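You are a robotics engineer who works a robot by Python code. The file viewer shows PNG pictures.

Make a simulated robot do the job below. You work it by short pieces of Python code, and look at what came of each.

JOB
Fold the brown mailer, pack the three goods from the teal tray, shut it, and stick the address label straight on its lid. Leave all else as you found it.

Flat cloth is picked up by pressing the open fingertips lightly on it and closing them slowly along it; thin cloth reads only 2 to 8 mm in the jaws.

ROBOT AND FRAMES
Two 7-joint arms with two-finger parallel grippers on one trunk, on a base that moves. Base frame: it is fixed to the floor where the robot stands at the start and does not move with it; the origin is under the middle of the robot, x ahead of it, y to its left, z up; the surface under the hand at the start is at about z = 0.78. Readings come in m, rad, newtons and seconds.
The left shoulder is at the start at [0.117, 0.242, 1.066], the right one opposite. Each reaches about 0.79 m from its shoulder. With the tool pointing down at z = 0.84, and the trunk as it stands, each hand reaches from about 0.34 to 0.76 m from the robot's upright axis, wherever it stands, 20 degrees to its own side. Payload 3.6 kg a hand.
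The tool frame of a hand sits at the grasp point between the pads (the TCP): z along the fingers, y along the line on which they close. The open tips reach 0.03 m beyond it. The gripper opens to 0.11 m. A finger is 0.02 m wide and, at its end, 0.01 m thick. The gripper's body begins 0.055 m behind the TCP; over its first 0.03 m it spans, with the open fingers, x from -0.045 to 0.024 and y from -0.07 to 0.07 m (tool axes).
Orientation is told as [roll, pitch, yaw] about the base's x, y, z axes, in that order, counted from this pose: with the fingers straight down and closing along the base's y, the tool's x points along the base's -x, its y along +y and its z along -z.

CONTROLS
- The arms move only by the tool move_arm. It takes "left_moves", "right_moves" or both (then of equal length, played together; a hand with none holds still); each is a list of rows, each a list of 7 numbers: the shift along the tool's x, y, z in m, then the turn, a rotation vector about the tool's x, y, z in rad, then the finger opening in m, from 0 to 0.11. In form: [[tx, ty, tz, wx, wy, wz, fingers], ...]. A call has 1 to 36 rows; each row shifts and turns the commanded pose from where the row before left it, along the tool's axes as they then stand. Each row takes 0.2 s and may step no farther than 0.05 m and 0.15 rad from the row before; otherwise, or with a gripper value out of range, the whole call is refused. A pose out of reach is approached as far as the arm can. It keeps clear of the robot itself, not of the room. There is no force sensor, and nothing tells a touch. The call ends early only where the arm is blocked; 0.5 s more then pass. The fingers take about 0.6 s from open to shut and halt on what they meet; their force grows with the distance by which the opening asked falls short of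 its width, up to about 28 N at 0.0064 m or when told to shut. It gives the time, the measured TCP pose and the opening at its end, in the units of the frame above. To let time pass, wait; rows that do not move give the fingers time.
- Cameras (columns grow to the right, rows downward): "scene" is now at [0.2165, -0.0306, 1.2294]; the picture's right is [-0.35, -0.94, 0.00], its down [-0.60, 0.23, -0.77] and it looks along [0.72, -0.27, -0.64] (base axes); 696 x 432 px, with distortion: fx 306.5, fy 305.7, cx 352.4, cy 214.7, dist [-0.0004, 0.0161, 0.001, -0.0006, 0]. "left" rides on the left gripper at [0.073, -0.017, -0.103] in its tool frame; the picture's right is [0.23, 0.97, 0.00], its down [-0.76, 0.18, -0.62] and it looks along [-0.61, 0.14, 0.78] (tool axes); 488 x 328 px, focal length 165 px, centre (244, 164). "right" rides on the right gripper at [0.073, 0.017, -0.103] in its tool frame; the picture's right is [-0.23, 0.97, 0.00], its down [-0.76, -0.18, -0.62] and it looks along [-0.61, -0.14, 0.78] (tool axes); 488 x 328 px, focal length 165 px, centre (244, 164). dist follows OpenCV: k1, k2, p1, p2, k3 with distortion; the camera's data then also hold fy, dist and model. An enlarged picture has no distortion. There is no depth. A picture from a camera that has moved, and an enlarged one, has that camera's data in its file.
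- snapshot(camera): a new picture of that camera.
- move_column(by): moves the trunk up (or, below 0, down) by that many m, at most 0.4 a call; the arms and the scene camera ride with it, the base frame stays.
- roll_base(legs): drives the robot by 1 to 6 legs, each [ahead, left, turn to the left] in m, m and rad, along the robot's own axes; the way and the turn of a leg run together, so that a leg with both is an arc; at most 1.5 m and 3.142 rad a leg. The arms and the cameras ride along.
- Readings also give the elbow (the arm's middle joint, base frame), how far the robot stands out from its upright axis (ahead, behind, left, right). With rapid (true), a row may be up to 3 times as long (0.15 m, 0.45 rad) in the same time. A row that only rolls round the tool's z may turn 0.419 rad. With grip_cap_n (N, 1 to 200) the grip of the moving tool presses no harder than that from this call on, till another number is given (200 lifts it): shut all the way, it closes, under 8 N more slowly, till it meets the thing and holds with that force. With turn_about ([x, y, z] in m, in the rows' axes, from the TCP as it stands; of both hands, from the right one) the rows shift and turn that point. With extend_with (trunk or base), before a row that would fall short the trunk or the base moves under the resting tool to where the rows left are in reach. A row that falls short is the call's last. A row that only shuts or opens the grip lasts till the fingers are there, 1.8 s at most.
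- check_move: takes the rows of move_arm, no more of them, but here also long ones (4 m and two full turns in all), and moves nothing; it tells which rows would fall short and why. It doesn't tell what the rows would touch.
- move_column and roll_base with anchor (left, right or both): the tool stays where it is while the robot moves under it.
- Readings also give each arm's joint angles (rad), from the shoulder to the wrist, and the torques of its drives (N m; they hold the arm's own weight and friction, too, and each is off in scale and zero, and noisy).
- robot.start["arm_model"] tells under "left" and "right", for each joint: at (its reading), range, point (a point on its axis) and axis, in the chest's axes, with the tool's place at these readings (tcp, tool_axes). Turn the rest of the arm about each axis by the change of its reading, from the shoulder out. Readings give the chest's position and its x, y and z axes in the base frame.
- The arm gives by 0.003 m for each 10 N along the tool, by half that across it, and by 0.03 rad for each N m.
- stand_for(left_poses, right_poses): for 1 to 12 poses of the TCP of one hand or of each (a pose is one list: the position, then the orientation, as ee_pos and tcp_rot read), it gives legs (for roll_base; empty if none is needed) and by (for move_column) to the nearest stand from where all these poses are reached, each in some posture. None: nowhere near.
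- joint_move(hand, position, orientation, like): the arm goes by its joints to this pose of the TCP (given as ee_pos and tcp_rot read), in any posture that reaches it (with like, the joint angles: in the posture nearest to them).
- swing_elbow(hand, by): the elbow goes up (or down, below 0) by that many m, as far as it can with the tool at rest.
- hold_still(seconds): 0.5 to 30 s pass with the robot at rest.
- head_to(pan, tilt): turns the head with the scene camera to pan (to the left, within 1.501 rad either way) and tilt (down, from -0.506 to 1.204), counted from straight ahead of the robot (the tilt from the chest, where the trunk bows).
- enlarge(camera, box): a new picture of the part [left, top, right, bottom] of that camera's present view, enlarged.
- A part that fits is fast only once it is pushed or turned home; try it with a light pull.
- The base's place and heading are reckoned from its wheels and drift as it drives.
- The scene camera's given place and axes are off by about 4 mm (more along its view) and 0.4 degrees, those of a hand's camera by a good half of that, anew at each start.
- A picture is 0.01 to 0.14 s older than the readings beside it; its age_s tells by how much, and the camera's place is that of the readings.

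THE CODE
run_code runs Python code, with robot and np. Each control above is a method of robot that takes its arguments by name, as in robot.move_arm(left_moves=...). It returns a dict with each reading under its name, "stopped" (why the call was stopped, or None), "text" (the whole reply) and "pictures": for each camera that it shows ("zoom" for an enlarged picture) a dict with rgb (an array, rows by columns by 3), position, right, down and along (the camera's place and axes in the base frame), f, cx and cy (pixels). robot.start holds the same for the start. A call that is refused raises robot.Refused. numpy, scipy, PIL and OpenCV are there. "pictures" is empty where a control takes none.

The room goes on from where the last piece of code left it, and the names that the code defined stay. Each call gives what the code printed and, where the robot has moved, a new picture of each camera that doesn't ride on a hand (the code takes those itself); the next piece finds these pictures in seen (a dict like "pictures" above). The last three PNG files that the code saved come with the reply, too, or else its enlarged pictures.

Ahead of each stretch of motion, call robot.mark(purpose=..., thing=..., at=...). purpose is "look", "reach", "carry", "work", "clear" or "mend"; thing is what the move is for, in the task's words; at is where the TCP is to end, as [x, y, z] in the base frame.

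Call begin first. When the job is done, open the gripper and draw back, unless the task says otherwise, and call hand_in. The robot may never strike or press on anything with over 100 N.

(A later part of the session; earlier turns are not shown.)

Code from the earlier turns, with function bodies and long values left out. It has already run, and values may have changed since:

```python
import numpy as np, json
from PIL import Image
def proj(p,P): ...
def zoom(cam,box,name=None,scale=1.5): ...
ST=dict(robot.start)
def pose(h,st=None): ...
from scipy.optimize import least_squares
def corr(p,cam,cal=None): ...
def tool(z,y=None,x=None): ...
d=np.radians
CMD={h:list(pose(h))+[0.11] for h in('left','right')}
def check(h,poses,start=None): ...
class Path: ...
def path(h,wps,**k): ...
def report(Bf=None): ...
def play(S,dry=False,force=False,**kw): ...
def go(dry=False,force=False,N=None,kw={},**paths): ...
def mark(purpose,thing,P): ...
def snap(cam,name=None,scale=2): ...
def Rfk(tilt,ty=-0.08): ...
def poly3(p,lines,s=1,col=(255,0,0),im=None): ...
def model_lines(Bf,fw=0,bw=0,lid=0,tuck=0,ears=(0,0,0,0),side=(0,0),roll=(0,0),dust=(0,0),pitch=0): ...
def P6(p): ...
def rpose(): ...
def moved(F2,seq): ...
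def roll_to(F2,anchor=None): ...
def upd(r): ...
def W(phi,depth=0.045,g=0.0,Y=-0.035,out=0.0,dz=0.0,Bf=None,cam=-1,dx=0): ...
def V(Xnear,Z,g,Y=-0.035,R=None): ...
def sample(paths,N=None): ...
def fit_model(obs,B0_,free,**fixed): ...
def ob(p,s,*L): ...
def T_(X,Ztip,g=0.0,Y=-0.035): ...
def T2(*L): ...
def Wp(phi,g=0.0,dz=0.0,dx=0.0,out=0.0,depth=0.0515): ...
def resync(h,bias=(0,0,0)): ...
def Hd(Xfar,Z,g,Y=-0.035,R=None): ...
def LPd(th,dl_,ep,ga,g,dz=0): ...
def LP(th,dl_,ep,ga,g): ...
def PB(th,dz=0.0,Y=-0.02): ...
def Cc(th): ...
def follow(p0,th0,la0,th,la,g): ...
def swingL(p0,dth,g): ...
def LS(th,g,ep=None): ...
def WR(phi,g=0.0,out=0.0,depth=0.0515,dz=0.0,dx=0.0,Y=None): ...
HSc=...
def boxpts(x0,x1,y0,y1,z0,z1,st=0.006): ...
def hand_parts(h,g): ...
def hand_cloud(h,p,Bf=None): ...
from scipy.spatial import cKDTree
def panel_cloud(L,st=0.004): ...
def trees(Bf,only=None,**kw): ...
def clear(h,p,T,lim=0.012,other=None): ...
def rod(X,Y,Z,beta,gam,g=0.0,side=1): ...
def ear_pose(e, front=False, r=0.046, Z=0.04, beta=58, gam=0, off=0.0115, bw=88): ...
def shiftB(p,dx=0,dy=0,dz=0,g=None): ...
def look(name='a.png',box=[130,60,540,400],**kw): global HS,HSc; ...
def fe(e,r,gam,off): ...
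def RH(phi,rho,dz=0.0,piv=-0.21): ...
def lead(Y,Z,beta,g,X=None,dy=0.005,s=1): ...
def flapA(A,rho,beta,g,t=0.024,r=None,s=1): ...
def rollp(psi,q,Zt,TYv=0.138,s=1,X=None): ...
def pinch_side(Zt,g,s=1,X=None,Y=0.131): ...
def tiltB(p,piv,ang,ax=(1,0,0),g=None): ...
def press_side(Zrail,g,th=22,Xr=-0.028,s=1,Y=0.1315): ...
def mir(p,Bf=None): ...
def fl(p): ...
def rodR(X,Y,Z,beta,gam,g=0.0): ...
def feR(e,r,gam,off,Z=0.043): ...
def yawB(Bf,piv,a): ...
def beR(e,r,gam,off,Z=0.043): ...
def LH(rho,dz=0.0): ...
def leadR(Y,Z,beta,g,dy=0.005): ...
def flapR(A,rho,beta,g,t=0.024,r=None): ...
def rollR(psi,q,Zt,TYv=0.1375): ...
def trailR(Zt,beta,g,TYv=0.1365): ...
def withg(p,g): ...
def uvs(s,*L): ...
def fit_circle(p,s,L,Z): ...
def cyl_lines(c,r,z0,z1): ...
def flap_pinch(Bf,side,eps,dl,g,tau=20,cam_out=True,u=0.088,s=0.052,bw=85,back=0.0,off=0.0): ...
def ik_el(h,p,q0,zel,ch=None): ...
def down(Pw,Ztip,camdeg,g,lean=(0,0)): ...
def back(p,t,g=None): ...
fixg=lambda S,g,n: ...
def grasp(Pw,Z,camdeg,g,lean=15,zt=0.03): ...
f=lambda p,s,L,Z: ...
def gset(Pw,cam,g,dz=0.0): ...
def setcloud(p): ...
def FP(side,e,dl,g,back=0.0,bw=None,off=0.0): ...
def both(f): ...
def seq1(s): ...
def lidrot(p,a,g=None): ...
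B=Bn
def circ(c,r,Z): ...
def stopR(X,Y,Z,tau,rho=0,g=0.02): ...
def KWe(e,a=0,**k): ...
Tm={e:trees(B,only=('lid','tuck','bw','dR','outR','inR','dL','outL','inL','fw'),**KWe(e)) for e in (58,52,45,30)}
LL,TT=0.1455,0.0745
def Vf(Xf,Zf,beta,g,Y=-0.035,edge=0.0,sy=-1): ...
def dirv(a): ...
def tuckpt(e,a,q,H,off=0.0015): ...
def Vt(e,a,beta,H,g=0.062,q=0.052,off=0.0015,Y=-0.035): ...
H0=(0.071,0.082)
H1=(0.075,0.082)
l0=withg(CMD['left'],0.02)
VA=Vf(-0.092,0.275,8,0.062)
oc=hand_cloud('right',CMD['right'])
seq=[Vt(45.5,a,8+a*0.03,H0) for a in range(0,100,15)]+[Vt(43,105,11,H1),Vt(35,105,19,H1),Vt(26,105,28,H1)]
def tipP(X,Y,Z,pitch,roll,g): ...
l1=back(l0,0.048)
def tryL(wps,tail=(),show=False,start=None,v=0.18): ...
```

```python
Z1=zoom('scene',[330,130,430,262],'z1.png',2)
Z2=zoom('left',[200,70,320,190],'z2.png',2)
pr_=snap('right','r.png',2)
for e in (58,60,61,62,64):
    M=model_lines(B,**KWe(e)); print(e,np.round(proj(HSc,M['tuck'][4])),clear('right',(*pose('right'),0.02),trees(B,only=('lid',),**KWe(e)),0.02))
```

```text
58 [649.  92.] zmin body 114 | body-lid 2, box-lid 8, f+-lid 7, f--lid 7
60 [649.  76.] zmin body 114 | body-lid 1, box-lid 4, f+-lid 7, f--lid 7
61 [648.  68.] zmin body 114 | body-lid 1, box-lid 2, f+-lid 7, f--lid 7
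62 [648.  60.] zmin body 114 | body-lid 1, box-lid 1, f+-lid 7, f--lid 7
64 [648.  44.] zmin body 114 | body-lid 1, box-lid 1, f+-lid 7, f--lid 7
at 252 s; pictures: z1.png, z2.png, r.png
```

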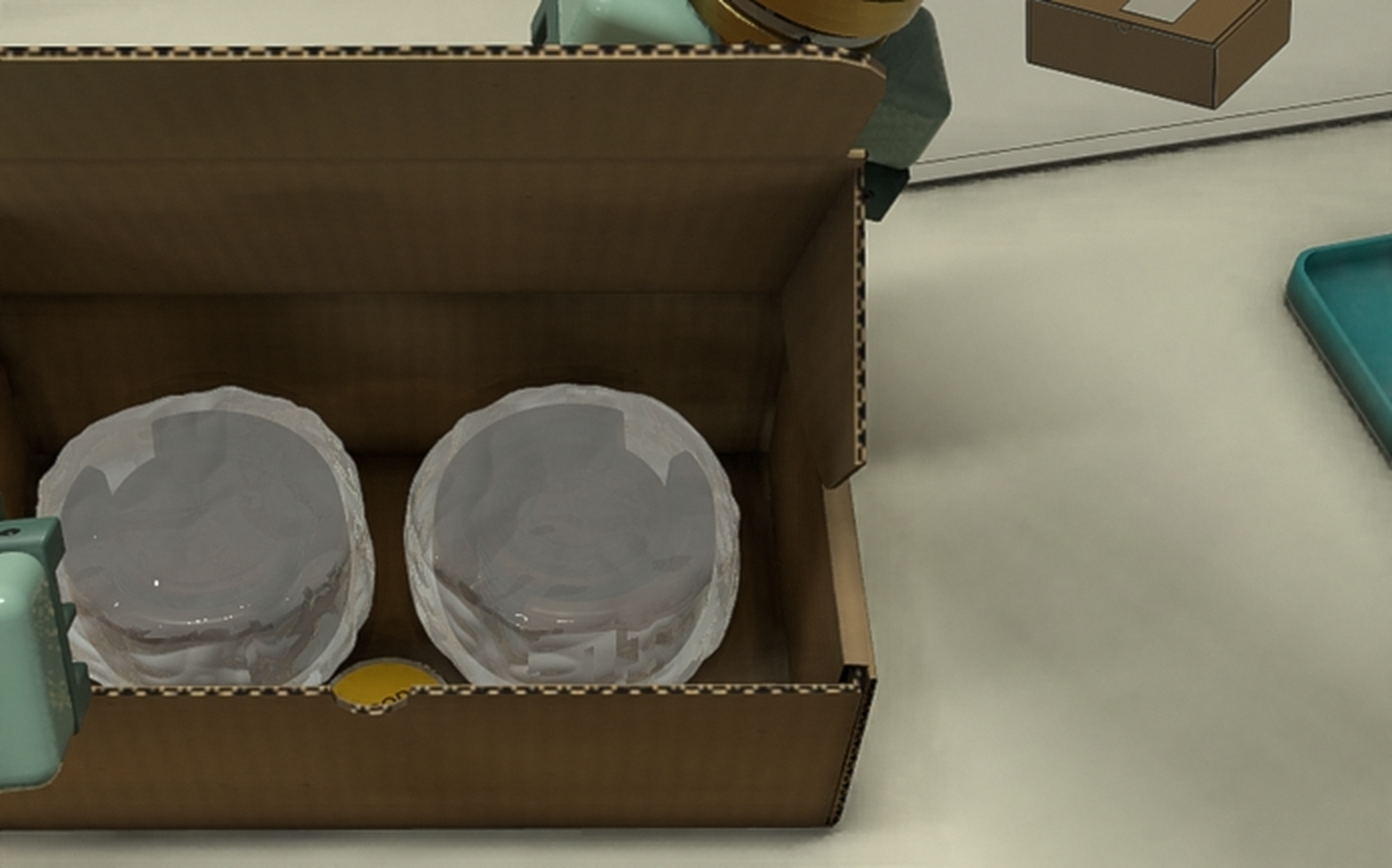

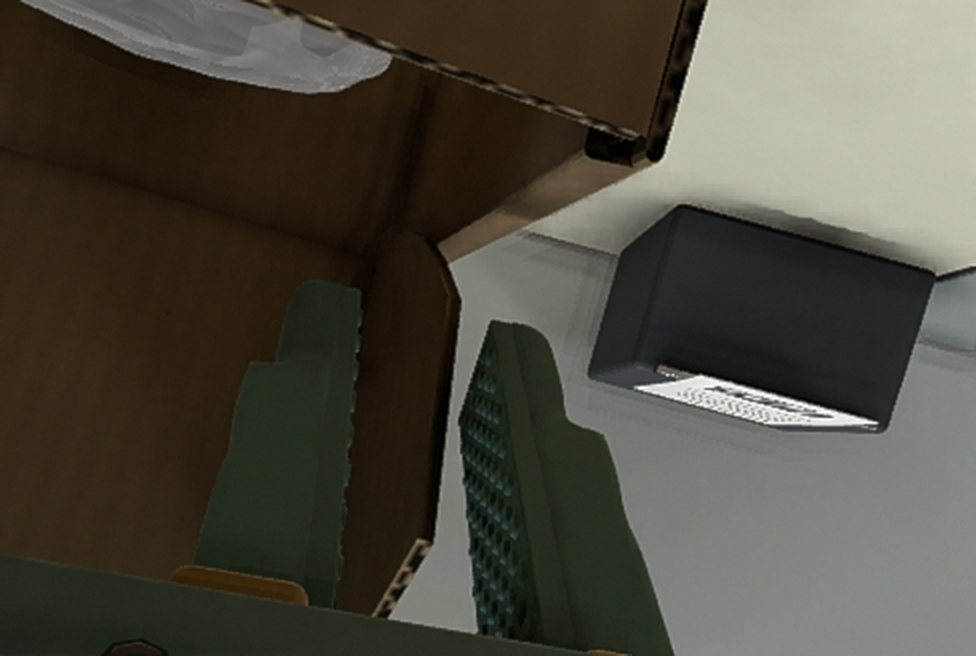

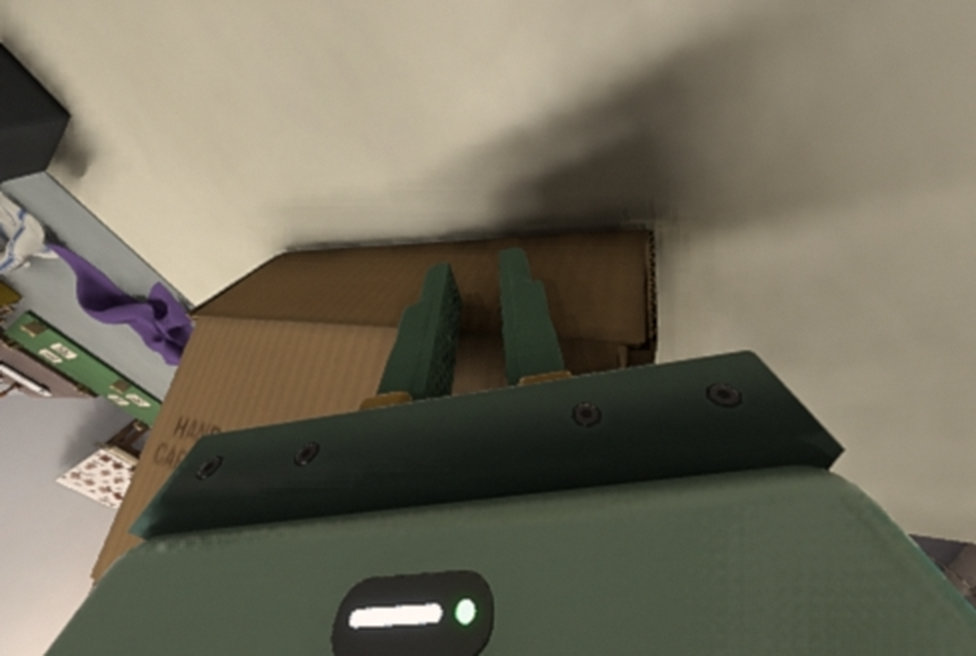

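```python
def Vt(e,a,beta,H,g=0.062,q=0.066,off=0.0015,Y=-0.035):
    """front fingertip on the tuck's outer face; q: first touch (rounded outer edge), rolls 10 mm toward the crease"""
    rel=(90-e+a)-(90+beta)
    if rel<0:
        qq=q-0.003*d(64+rel); p=tuckpt(e,a,qq,H,off+0.003)
        R=tool([np.sin(d(beta)),0,-np.cos(d(beta))],x=[0,1,0])
        return B.pose(np.array([p[0],Y,p[1]])-R@np.array([0,-(g/2+0.007),0.027]),R,g)
    p=tuckpt(e,a,q-0.0104,H,off); return Vf(p[0],p[1],beta,g,Y)
Tm[59]=trees(B,only=('lid','tuck','dL','outL','inL','fw'),**KWe(58.6))
l0=tuple(CMD['left'])
V0=Vt(58.6,0,6,H0)
VA=shiftB(Vt(58.6,0,6,H0,off=0.009),0,0,0.008)
VB=shiftB(VA,-0.012,0,0.022)
w1=tipP(-0.058,0.10,0.130,60,0,0.02)
w2=tipP(-0.075,0.045,0.155,52,3,0.02)
w3=tipP(-0.092,0.0,0.225,32,20,0.02)
w4=tipP(-0.075,-0.028,0.298,14,62,0.03)
stroke=[Vt(e,a,b,H0) for e,a,b in [(58.6,0,6),(52,8,9),(45,17,12),(39,25,15),(35,33,17),(33.5,42,18)]]
rest_=[Vt(e,a,b,H1) for e,a,b in [(34,60,18),(35,80,18),(36,105,19),(26,105,28)]]
S=[*sample({'left':Path(l0,[w1,w2,w3,w4,VB,VA],v=0.18,blend=0.015)})['left']]
for p in S: print(np.round(B.inv(p[0]+p[1][:,2]*0.03)*1000),clear('left',p,Tm[59],0.03,oc))
print(len(S),check('left',S+stroke+rest_))
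for p in stroke+rest_: print(np.round(B.inv(p[0])*1000), min((round(cKDTree(v).query(w)[0].min()*1000),k,j) for k,v in oc.items() for j,w in hand_cloud('left',p).items()))
```

```text
[-43. 111. 119.] zmin cam 97 | f+-outL 26, f+-inL 26, f+-dL 2, f--dL 22
[-62.  87. 136.] zmin cam 115 | f+-dL 19
[-71.  57. 150.] zmin cam 140 | 
[-78.  36. 169.] zmin cam 173 | 
[-83.  23. 189.] zmin cam 206 | 
[-88.  10. 208.] zmin cam 240 | 
[-90.  -0. 226.] zmin cam 270 | 
[-89.  -6. 239.] zmin body 289 | 
[-86. -11. 251.] zmin body 303 | f+-tuck 24
[-83. -15. 263.] zmin body 317 | f+-tuck 17
[-80. -20. 275.] zmin body 332 | f+-tuck 19
[-77. -24. 286.] zmin body 348 | f+-tuck 27
[-71. -28. 296.] zmin body 360 | 
[-56. -30. 298.] zmin body 366 | 
[-37. -32. 299.] zmin body 370 | f--tuck 30
[-19. -34. 299.] zmin body 374 | f--tuck 27
[  2. -35. 290.] zmin body 367 | f--tuck 19
[  9. -35. 278.] zmin body 355 | f--tuck 14
18 every row is in reach
[ -0. -35. 296.] (53, 'wrist', 'body')
[-29. -35. 278.] (48, 'body', 'f+')
[-55. -35. 254.] (55, 'body', 'f+')
[-74. -35. 229.] (68, 'box', 'f+')
[-83. -35. 209.] (70, 'box', 'body')
[-86. -35. 195.] (67, 'box', 'body')
[-76. -35. 178.] (56, 'box', 'body')
[-64. -35. 165.] (44, 'box', 'body')
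[-44. -35. 155.] (28, 'box', 'body')
[-55. -35. 133.] (42, 'box', 'body')
at 252 s; pictures: scene
```

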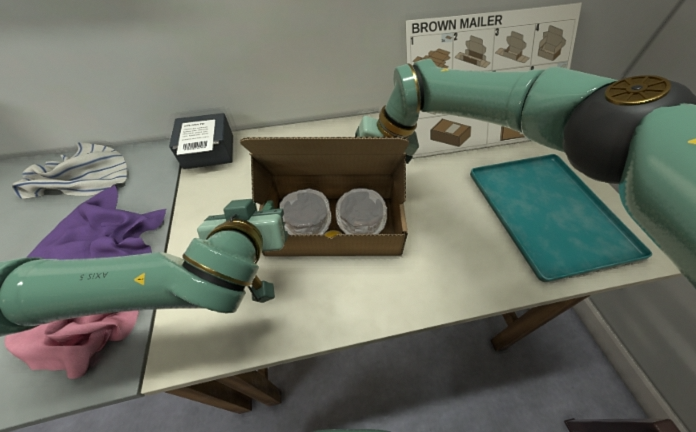

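```python
w1=tipP(-0.064,0.117,0.122,61,0,0.02)
w2=tipP(-0.078,0.05,0.152,52,3,0.02)
S=sample({'left':Path(l0,[w1,w2,w3,w4,VB,VA],v=0.18,blend=0.012)})['left']
for p in S[:4]: print(np.round(B.inv(p[0]+p[1][:,2]*0.03)*1000),clear('left',p,Tm[59],0.03,oc))
t=check('left',S+stroke+rest_); print(t)
if 'every row' in t:
    mark('reach','tuck flap of the mailer',VA[0])
    r=play({'left':S}); report(B)
    look('a.png',box=[180,60,470,290],**KWe(58.6))
    pl_=snap('left'); Image.fromarray(poly3(corr(pl_,'left'),[model_lines(B,**KWe(58.6))[k] for k in('lid','tuck','fw')],2)).save('l.png')
```

```text
[-46. 118. 116.] zmin cam 92 | f+-outL 23, f+-inL 23, f+-dL 5, f--dL 15
[-67. 102. 129.] zmin cam 106 | f+-dL 13
[-73.  72. 142.] zmin cam 130 | 
[-79.  45. 159.] zmin cam 158 | 
every row is in reach
19 rows, t= 256.0
left tcp [113.3 -41.9 307. ] err mm [-1.1 -0.3 -0.6] mrad [ 7. -7.  3.] g 0.0617 q [ 1.74  0.09 -1.21  1.3   2.29 -2.42  0.53] elb [0.02 0.22 0.4 ]
right tcp [ 184.6 -100.6   86.7] err mm [-0.4  1.9 -1.5] mrad [3. 5. 1.] g 0.0199 q [ 1.68  0.13 -1.97  0.84 -1.34  1.21  0.2 ] elb [-0.09 -0.26  0.36]
left tcp [  5.  -35.5 307. ] err mm [-1.  -0.5 -0.6] mrad [ 8. -5.  3.] g 0.0617 q [ 1.74  0.09 -1.21  1.3   2.29 -2.42  0.53] elb [-0.14  0.2   0.4 ]
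right tcp [ 86.7 -78.5  86.7] err mm [-0.8  1.8 -1.5] mrad [2. 6. 1.] g 0.0199 q [ 1.68  0.13 -1.97  0.84 -1.34  1.21  0.2 ] elb [-0.14 -0.29  0.36]
at 256 s; pictures: scene, a.png, l.png
```

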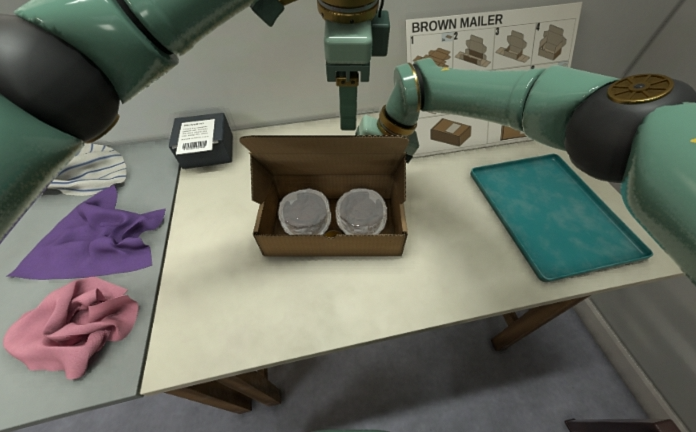

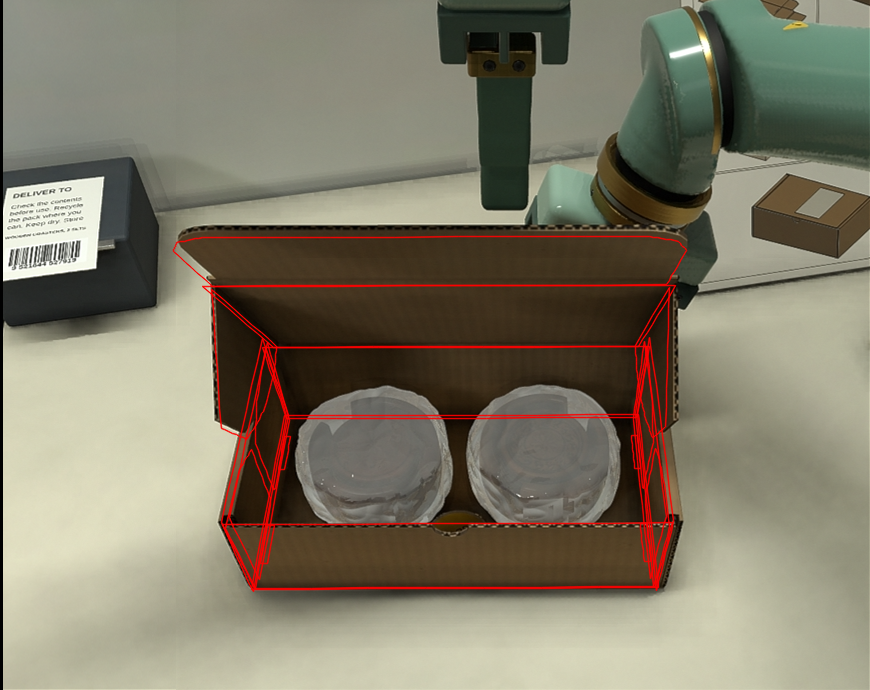

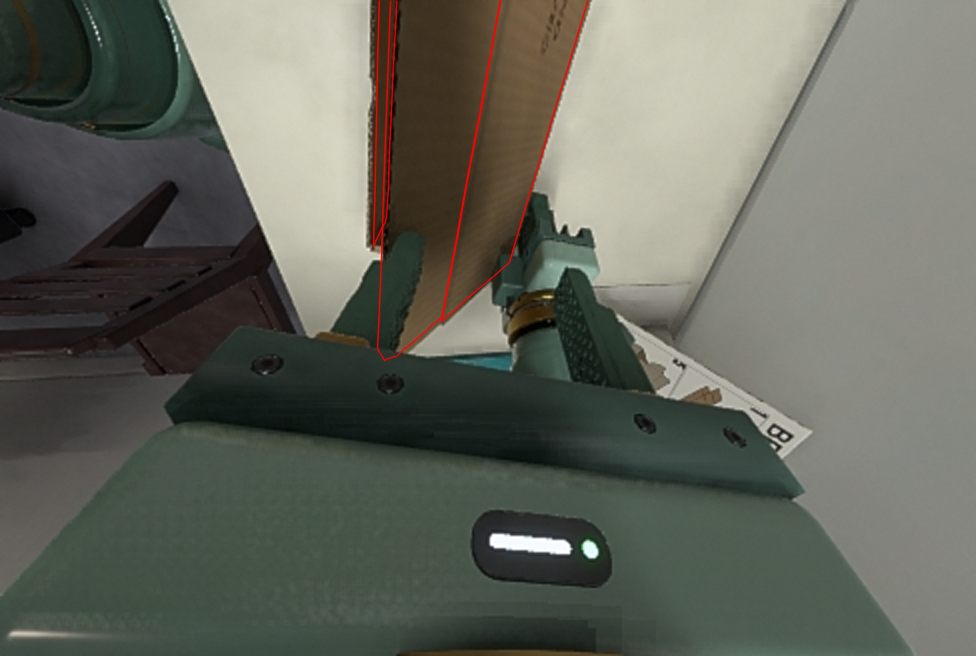

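```python
stroke=[Vt(e,a,b,H0,q=0.0655) for e,a,b in [(59.0,0,6),(52,8,9),(45,17,12),(39,25,15),(35,33,17),(33.5,42,18)]]
mark('work','tuck flap of the mailer',stroke[-1][0])
r=go(left=path('left',stroke,v=0.07,w=0.4,blend=0.006)); report(B)
kk=KWe(33.5,42)
look('a.png',box=[180,60,470,290],**kk)
pl_=snap('left'); Image.fromarray(poly3(corr(pl_,'left'),[model_lines(B,**kk)[k] for k in('lid','tuck','fw')],2)).save('l.png')
pr_=snap('right','r.png',2)
```

```text
12 rows, t= 258.6
left tcp [ 24.2 -24.  196.1] err mm [-0.9 -1.   1.2] mrad [ 0. -4.  7.] g 0.0616 q [ 1.5   0.22 -1.37  1.92  1.89 -2.27  0.84] elb [0.02 0.27 0.32]
right tcp [ 184.  -100.5   86.7] err mm [-0.9  2.  -1.5] mrad [2. 2. 1.] g 0.0199 q [ 1.67  0.13 -1.97  0.84 -1.34  1.21  0.2 ] elb [-0.09 -0.26  0.36]
left tcp [-85.8 -36.2 196.1] err mm [-0.7 -1.2  1.2] mrad [ 1. -4.  7.] g 0.0616 q [ 1.5   0.22 -1.37  1.92  1.89 -2.27  0.84] elb [-0.15  0.25  0.32]
right tcp [ 86.2 -78.5  86.7] err mm [-1.3  1.8 -1.5] mrad [2. 2. 1.] g 0.0199 q [ 1.67  0.13 -1.97  0.84 -1.34  1.21  0.2 ] elb [-0.14 -0.29  0.36]
at 259 s; pictures: scene, a.png, l.png, r.png
```

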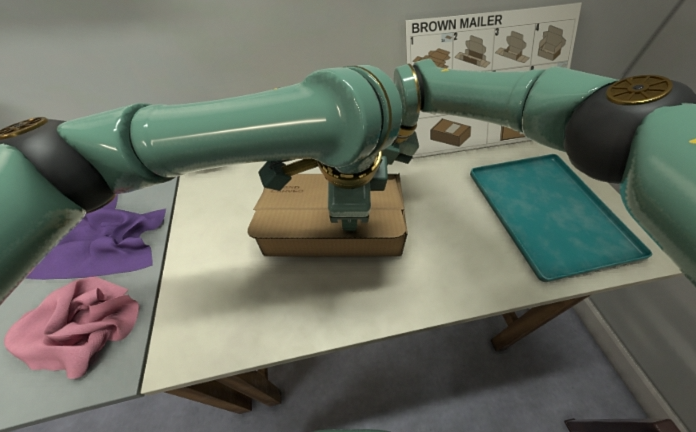

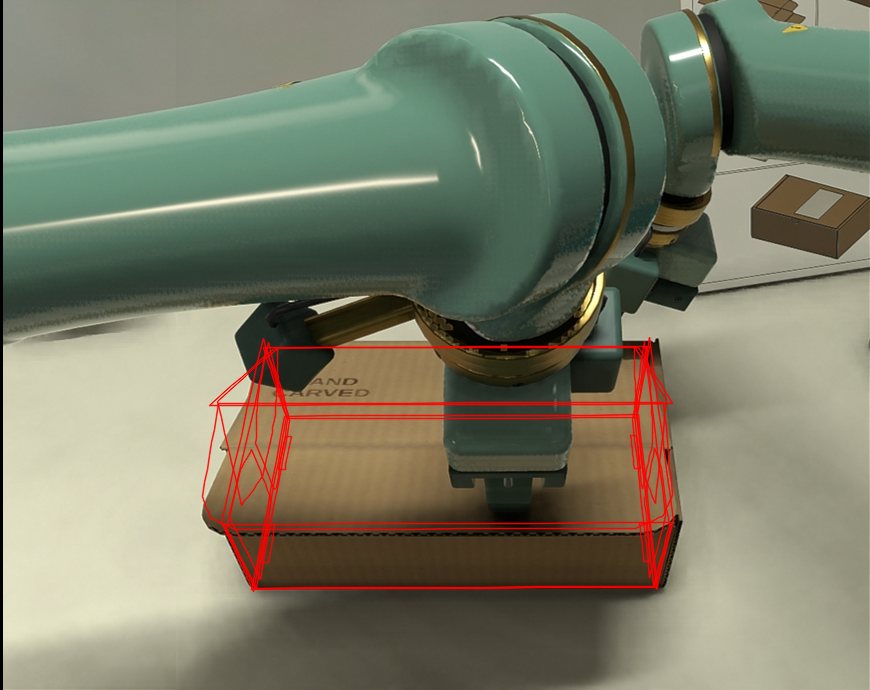

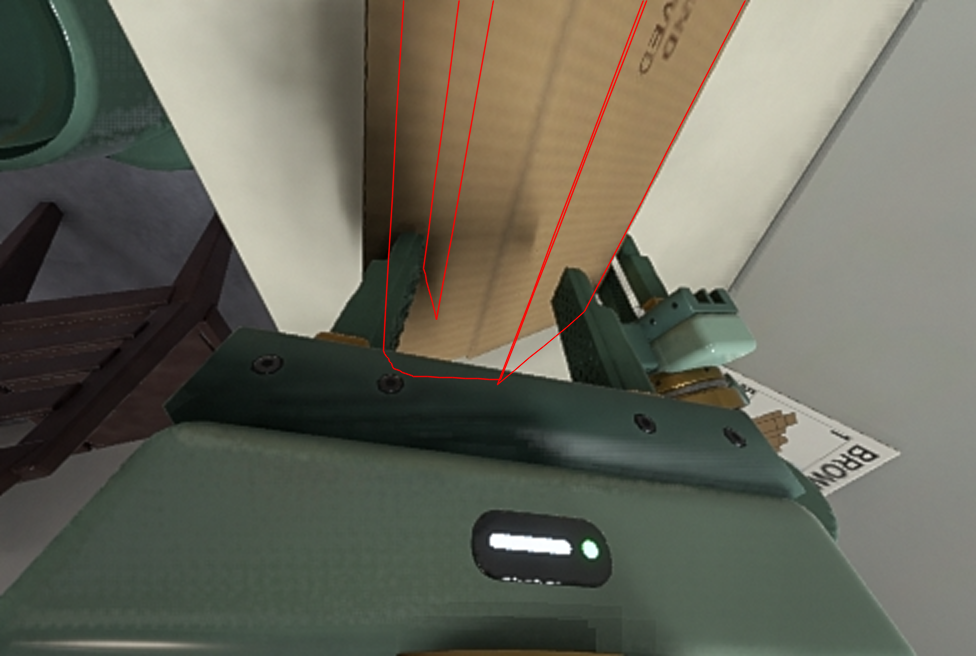

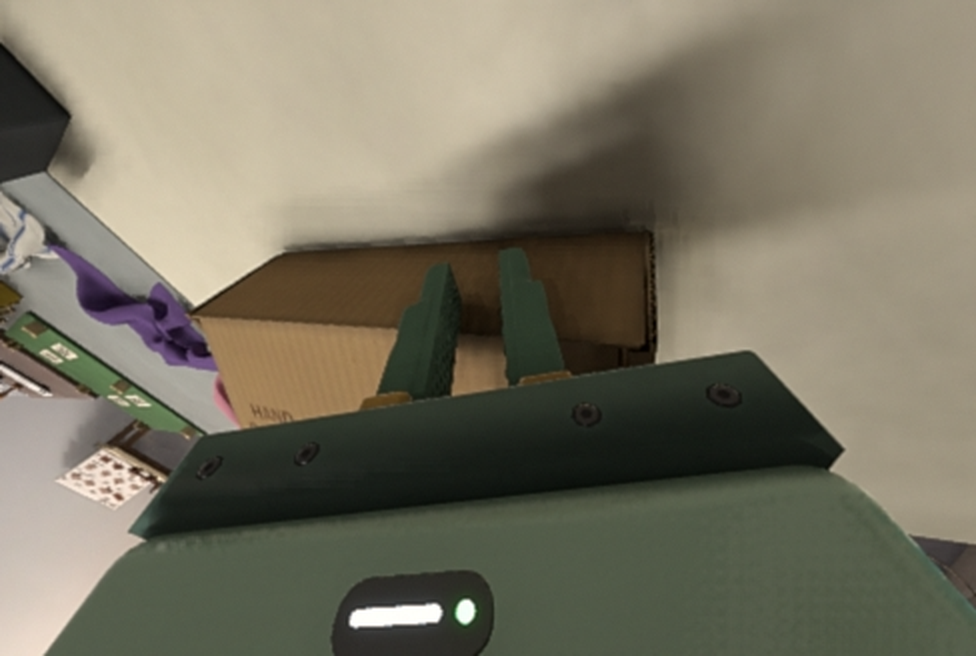

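```python
cl=corr(pl_,'left')
def rowfit(pic,s,pts,fn):
    """distance of picked pixels from the projected line fn"""
    uv=proj(pic,np.array(fn)); a,b=uv; n=np.array([b[1]-a[1],a[0]-b[0]]); n/=np.linalg.norm(n)
    return [((np.array([(u+.5)/s-.5,(v+.5)/s-.5])-a)@n)/pic['f'] for u,v in pts]
def lineY(p): return [B.p([p[0],y,p[1]]) for y in(-0.1,0.1)]
def res(x):
    e,a,hx=x; H=(hx/1000,0.082)
    C=np.array(H)+LL*dirv(180-e)+0.0015*dirv(90-e+a/2); T_=tuckpt(e,a,TT,H)
    return np.array(rowfit(HSc,1,[(300,447),(620,448)],lineY(C))+rowfit(HSc,1,[(300,531),(620,531)],lineY(T_))+rowfit(cl,2,[(568,10),(470,350)],lineY(C))+rowfit(cl,2,[(366,10),(363,250)],lineY(T_)))*300
s=least_squares(res,[24,10,71]); print(s.x,np.round(s.fun,1))
print(ST['left_joint torques'])
```

```text
[22.18994327  1.5385263  69.5153407 ] [-1.1 -0.4 -0.1  0.4 -0.4  1.5 -0.5  0.7]
[13.33, -0.23, 6.08, 0.81, -0.38, -0.18, 0.05]
at 259 s; pictures: none, as the robot has not moved
```

```python
from scipy.optimize import brentq
Hc=(0.0705,0.082); EW=np.array([-0.0785,0.082])
def emin(a,H=Hc):
    return brentq(lambda e:(EW-(np.array(H)+LL*dirv(180-e)))@dirv(90-e+a)+0.0015,-3,30)
def Vq(e,a,beta,g,q=0.048,H=Hc,off=0.0015,Y=-0.035):
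    p=tuckpt(e,a,q,H,off); return Vf(p[0],p[1],beta,g,Y)
def bclear(e,a,g,c,q=0.048): return np.degrees(np.arcsin((q*np.sin(d(a))+c)/g))-e
crease=[]
for a in (2,12,24,36,48,60):
    e=emin(a); b=bclear(e,a,0.11,0.002+0.004*a/60); crease.append(Vq(e,a,b,0.11)); print(a,round(e,1),round(b,1),np.round(B.inv(crease[-1][0])*1000))
p=tuckpt(11,1.5,0.055,Hc); mid=Vf(p[0],p[1],9,0.086,edge=0.008)
lift=[Vq(7,70,20,0.104),Vq(13,79,20,0.095),Vq(23,86,20,0.080,H=(0.073,0.082)),Vq(33,92,20,0.068,H=H1),Vq(36,99,20,0.064,H=H1),Vq(36,106,20,0.064,H=H1),Vq(25,106,28,0.064,H=H1)]
print(np.round(B.inv(CMD['left'][0])*1000),np.round(B.inv(mid[0])*1000))
print(check('left',[mid]+crease+lift))
for p in [mid]+crease+lift: print(np.round(B.inv(p[0])*1000), min((round(cKDTree(v).query(w)[0].min()*1000),k,j) for k,v in oc.items() for j,w in hand_cloud('left',p).items()))
```

```text
2 0.6 1.4 [-69. -35. 115.]
12 0.9 5.8 [-71. -35. 112.]
24 1.2 10.9 [-71. -35. 108.]
36 1.7 15.6 [-70. -35. 104.]
48 2.3 19.5 [-68. -35. 101.]
60 3.3 22.3 [-63. -35. 100.]
[-85. -35. 195.] [-81. -35. 158.]
every row is in reach
[-81. -35. 158.] (45, 'box', 'body')
[-69. -35. 115.] (23, 'box', 'body')
[-71. -35. 112.] (30, 'box', 'body')
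[-71. -35. 108.] (37, 'box', 'body')
[-70. -35. 104.] (41, 'box', 'body')
[-68. -35. 101.] (43, 'box', 'body')
[-63. -35. 100.] (42, 'box', 'body')
[-58. -35. 104.] (35, 'box', 'body')
[-58. -35. 116.] (32, 'box', 'body')
[-57. -35. 139.] (35, 'box', 'body')
[-51. -35. 161.] (35, 'box', 'body')
[-46. -35. 165.] (33, 'box', 'body')
[-41. -35. 162.] (30, 'box', 'body')
[-52. -35. 138.] (41, 'box', 'body')
at 259 s; pictures: scene
```

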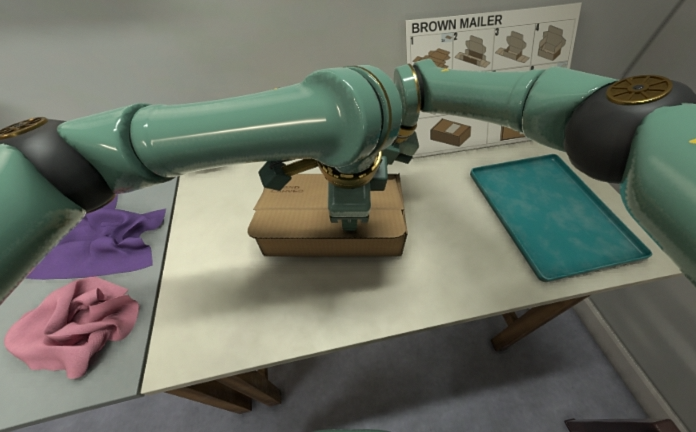

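```python
mark('work','tuck flap of the mailer',crease[4][0])
S1=sample({'left':path('left',[mid,crease[0]],v=0.06,w=0.3,blend=0.004)})['left']
S2=sample({'left':Path(crease[0],crease[1:5],v=0.03,w=0.22,blend=0.002)})['left']
r=play({'left':S1+S2}); report(B)
kk=KWe(2.3,48,bw=92.8)
look('a.png',box=[180,110,470,300],**kk)
pl_=snap('left'); Image.fromarray(poly3(corr(pl_,'left'),[model_lines(B,**kk)[k] for k in('lid','tuck')],2)).save('l.png')
pr_=snap('right','r.png',2)
```

```text
18 rows, t= 262.6
left tcp [ 39.9 -27.4 104. ] err mm [-2.4 -0.9  2.8] mrad [ 3.  9. -2.] g 0.1086 q [ 1.21  0.22 -1.35  1.8   1.5  -2.15  0.6 ] elb [-0.01  0.27  0.24]
right tcp [ 184.  -100.7   87.2] err mm [-1.   1.8 -1. ] mrad [2. 2. 1.] g 0.0199 q [ 1.67  0.13 -1.97  0.83 -1.34  1.21  0.19] elb [-0.09 -0.26  0.35]
left tcp [-69.8 -36.3 104. ] err mm [-2.2 -1.3  2.8] mrad [ 1.  9. -2.] g 0.1086 q [ 1.21  0.22 -1.35  1.8   1.5  -2.15  0.6 ] elb [-0.18  0.25  0.24]
right tcp [ 86.2 -78.7  87.2] err mm [-1.3  1.6 -1. ] mrad [2. 2. 1.] g 0.0199 q [ 1.67  0.13 -1.97  0.83 -1.34  1.21  0.19] elb [-0.15 -0.29  0.35]
at 263 s; pictures: scene, a.png, l.png, r.png
```

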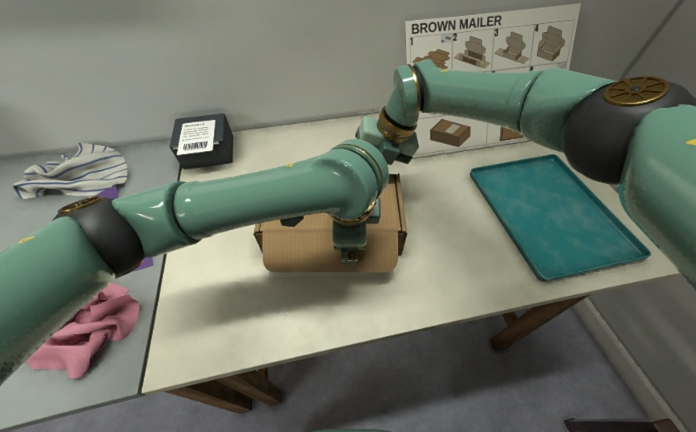

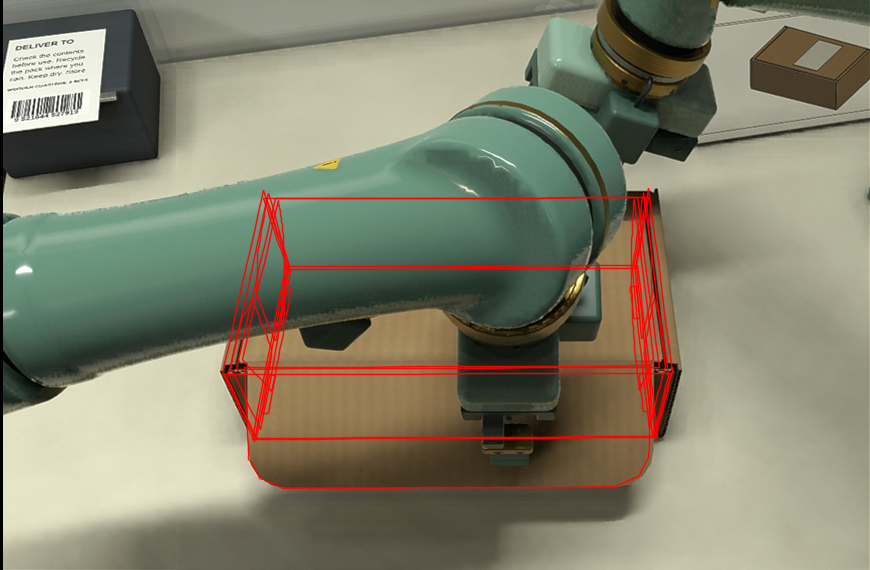

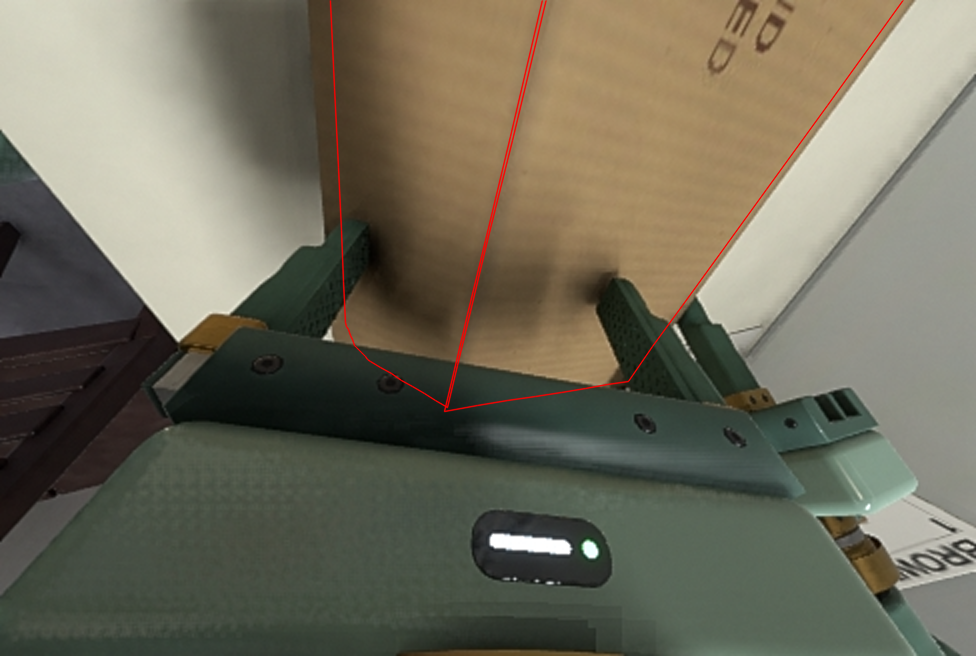

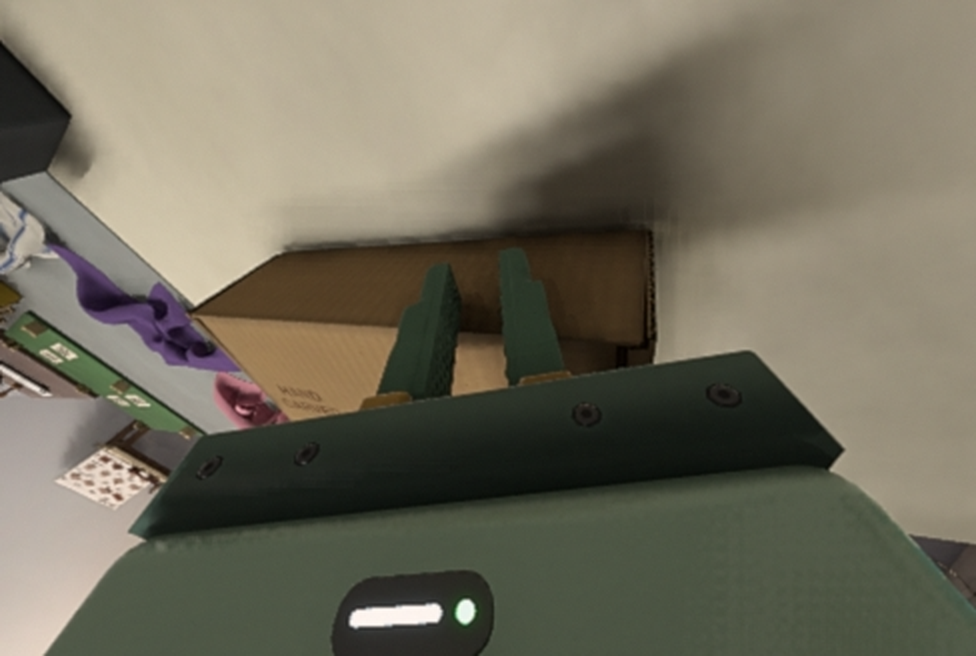

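```python
cl=corr(pl_,'left')
def mk_res(L):
    def res(x):
        e,a,hx=x; H=(hx/1000,0.082)
        P={'C':np.array(H)+LL*dirv(180-e)+0.0015*dirv(90-e+a/2),'T':tuckpt(e,a,TT,H),'Ti':tuckpt(e,a,TT,H,-0.0015),'H':np.array(H)+0.0015*dirv(45)}
        return np.concatenate([rowfit(p,s,pts,lineY(P[k])) for p,s,k,pts in L])*300
    return res
s=least_squares(mk_res([(HSc,1,'T',[(300,488),(600,488)]),(cl,2,'T',[(308,0),(322,220)]),(cl,2,'H',[(913,2),(700,297)]),(cl,2,'C',[(560,30),(520,200)])]),[2,44,71]); print(s.x,np.round(s.fun,1))
e,a,hx=s.x; P,R=pose('left'); tipf=B.inv(P+R@np.array([0,-ST['left_gripper_width']/2,0.03]))[[0,2]]
C=np.array([hx/1000,0.082])+LL*dirv(180-e); print('finger q, off',(tipf-C)@dirv(180-e+a),(tipf-C)@dirv(90-e+a))
Zl_=zoom('left',[120,60,360,220],'l.png',2)
```

```text
[ 6.07171499 44.89065404 72.52826554] [ 1.8  2.3 -1.4  1.6  1.9 -2.5  2.4 -3.9]
finger q, off 0.05531433405514537 -0.006075986409777071
at 263 s; pictures: l.png
```

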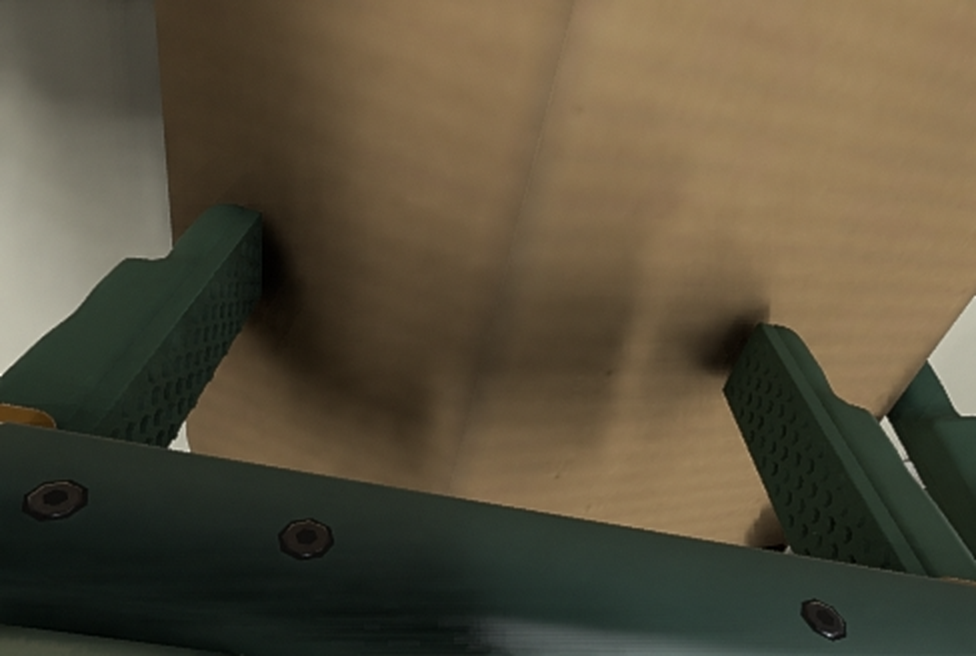

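```python
cz=corr(Zl_,'left')
L_=[(HSc,1,'T',[(300,488),(600,488)]),(cz,2,'T',[(154,0),(173,240)]),(cz,2,'H',[(975,293),(890,405)]),(cz,2,'C',[(572,0),(530,190),(455,480)])]
s=least_squares(mk_res(L_),[2,44,71]); print(s.x,np.round(s.fun,1))
e,a,hx=s.x; C=np.array([hx/1000,0.082])+LL*dirv(180-e); print('finger q, off',(tipf-C)@dirv(180-e+a),(tipf-C)@dirv(90-e+a))
# where the pad edges appear against where the readings put them
gw=ST['left_gripper_width']
for sy in(-1,1):
    print([np.round((proj(cz,P+R@np.array([x,sy*gw/2,0.03]))+0.5)*2).tolist() for x in (0.01,-0.01)],[np.round((proj(Zl_,P+R@np.array([x,sy*gw/2,0.03]))+0.5)*2).tolist() for x in (0.01,-0.01)])
```

```text
[ 4.47034035 45.89454742 70.44022156] [-0.1  0.4  0.  -0.1 -0.4  0.5  1.4 -1.3 -0.6]
finger q, off 0.051008417450601626 -0.0021477958828801345
[[276.0, 209.0], [274.0, 296.0]] [[257.0, 227.0], [257.0, 313.0]]
[[767.0, 318.0], [729.0, 388.0]] [[751.0, 333.0], [714.0, 402.0]]
at 263 s; pictures: none, as the robot has not moved
```

```python
from scipy.interpolate import PchipInterpolator
#      e    a    beta  hinge x
K=np.array([[2.3,48,19.5,0.0705],[4.5,60,22,0.0715],[8,70,21,0.073],[14,79,20,0.075],[24,87,20,0.0765],[33,93,20,0.0765],[36.5,100,20,0.0765],[36.5,106.5,20,0.0765]])
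pts=np.array([tuckpt(k[0],k[1],0.049,(k[3],0.082)) for k in K]); sK=np.r_[0,np.cumsum(np.linalg.norm(np.diff(pts,axis=0),axis=1))]; print(np.round(pts*1000).tolist(),sK[-1])
Fk=PchipInterpolator(sK/sK[-1],K); N=17
tt=np.arange(1,N+1)/N; ss=0.5*tt+0.5*(3*tt**2-2*tt**3)
gs=[0.11]*4+list(np.round(np.linspace(0.11,0.064,11)[1:],4))+[0.064]*3
S=[]; gp=0.11
for s_,g_ in zip(ss,gs):
    e,a,b,hx=Fk(s_); off=0.0015-0.003*min(1,s_*3)
    p=Vq(e,a,b,g_,q=0.048+0.002*min(1,s_*3),H=(hx,0.082),off=off); S.append(withg(p,gp)); gp=g_
    gstar=0.05*np.sin(d(a))/np.sin(d(b+e))
    print(np.round([e,a,b,g_*1000,gstar*1000],1),np.round(B.inv(p[0])*1000))
mark('work','tuck flap of the mailer',S[-1][0])
r=play({'left':S}); report(B)
kk=KWe(36.5,106.5,bw=88.6); kk['lid']=90-36.5+1.4
look('a.png',box=[180,110,470,300],**kk)
pl_=snap('left'); Image.fromarray(poly3(pl_,[model_lines(B,**kk)[k] for k in('lid','tuck','fw')],2)).save('l.png')
pr_=snap('right','r.png',2)
```

```text
[[-110.0, 54.0], [-103.0, 54.0], [-95.0, 60.0], [-88.0, 73.0], [-80.0, 98.0], [-71.0, 120.0], [-64.0, 125.0], [-59.0, 123.0]] 0.09665785592912222
[  3.2  53.7  21.1 110.   98.1] [-65. -35. 101.]
[  4.5  59.9  22.  110.   97. ] [-62. -35. 102.]
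[  6.3  65.9  21.6 110.   97.7] [-57. -35. 104.]
[  8.5  71.   20.9 110.   96.3] [-53. -35. 107.]
[ 10.9  75.   20.4 105.4  93.1] [-51. -35. 111.]
[ 13.4  78.4  20.  100.8  88.8] [-49. -35. 115.]
[16.1 81.  20.  96.2 83.9] [-49. -35. 121.]
[18.8 83.3 20.  91.6 79.3] [-49. -35. 127.]
[21.5 85.2 20.  87.  75.2] [-49. -35. 133.]
[24.2 87.1 20.  82.4 71.6] [-49. -35. 139.]
[26.9 88.7 20.  77.8 68.5] [-49. -35. 144.]
[29.5 90.2 20.  73.2 65.8] [-49. -35. 150.]
[31.9 91.9 20.  68.6 63.5] [-49. -35. 155.]
[34.2 94.4 20.  64.  61.5] [-48. -35. 159.]
[36.2 98.2 20.  64.  59.5] [-43. -35. 162.]
[ 36.5 102.3  20.   64.   58.6] [-40. -35. 161.]
[ 36.5 106.5  20.   64.   57.5] [-36. -35. 160.]
17 rows, t= 266.4
left tcp [ 71.9 -32.7 158.8] err mm [-1.1  0.2 -1.4] mrad [-3. -9.  3.] g 0.0644 q [ 1.35  0.2  -1.3   1.75  1.64 -2.2   0.59] elb [0.   0.26 0.28]
right tcp [ 184.5 -100.7   86.6] err mm [-0.5  1.8 -1.6] mrad [ 3.  1. -2.] g 0.0199 q [ 1.67  0.13 -1.97  0.83 -1.34  1.21  0.19] elb [-0.09 -0.26  0.35]
left tcp [-37.4 -35.  158.8] err mm [-1.1 -0.  -1.4] mrad [-1. -9.  3.] g 0.0644 q [ 1.35  0.2  -1.3   1.75  1.64 -2.2   0.59] elb [-0.16  0.24  0.28]
right tcp [ 86.7 -78.6  86.6] err mm [-0.8  1.7 -1.6] mrad [ 3.  2. -2.] g 0.0199 q [ 1.67  0.13 -1.97  0.83 -1.34  1.21  0.19] elb [-0.15 -0.29  0.35]
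at 266 s; pictures: scene, a.png, l.png, r.png
```

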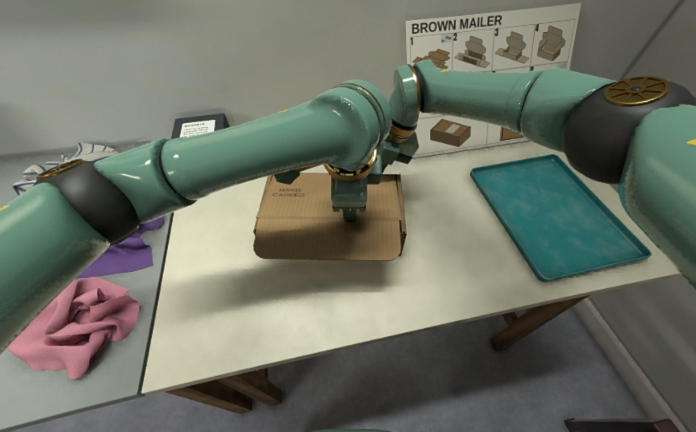

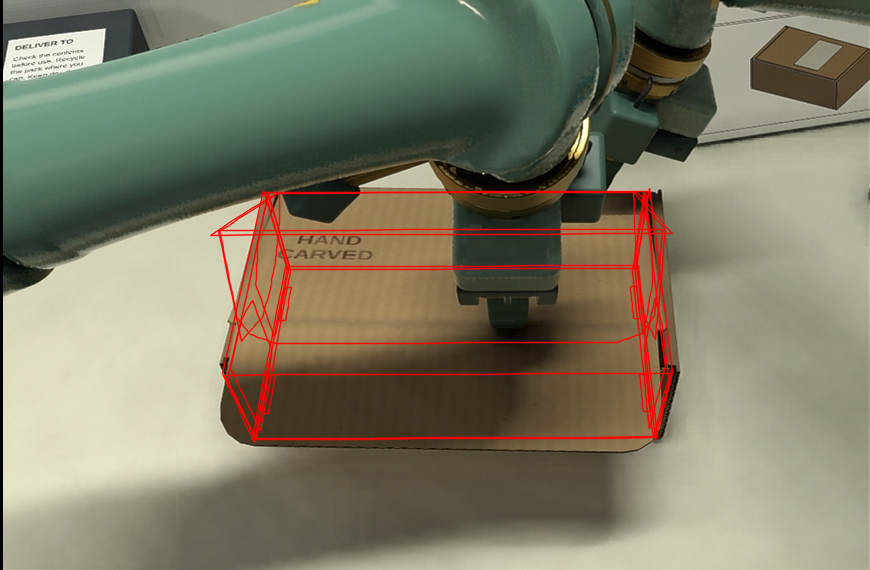

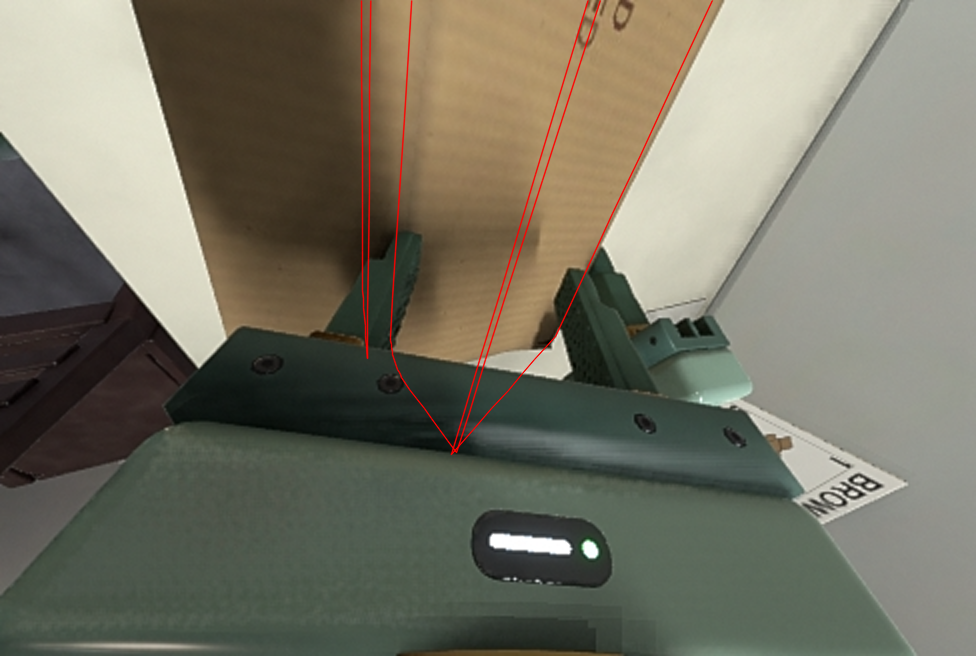

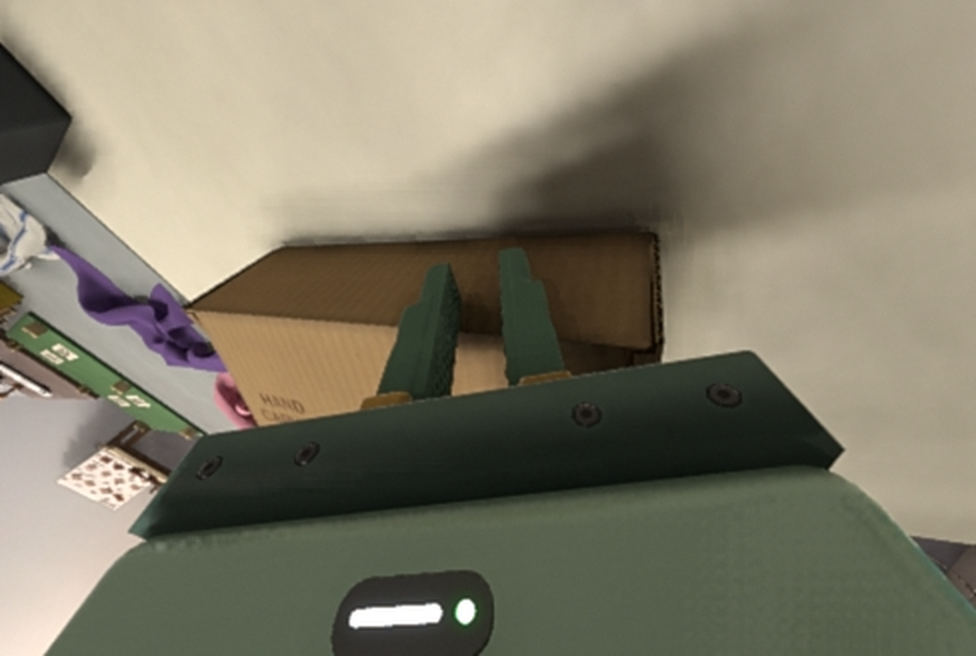

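```python
Za=zoom('scene',[240,165,330,270],'za.png',2); Zb=zoom('scene',[340,165,430,270],'zb.png',2)
Zr=zoom('right',[80,100,340,200],'zr.png',2)
print(ST['left_joint torques'],ST['right_joint torques'])
```

```text
[14.64, -1.54, 6.76, 1.86, -0.43, -0.08, 0.02] [19.71, -0.03, 5.19, -0.78, 0.26, 0.13, -0.02]
at 266 s; pictures: za.png, zb.png, zr.png
```

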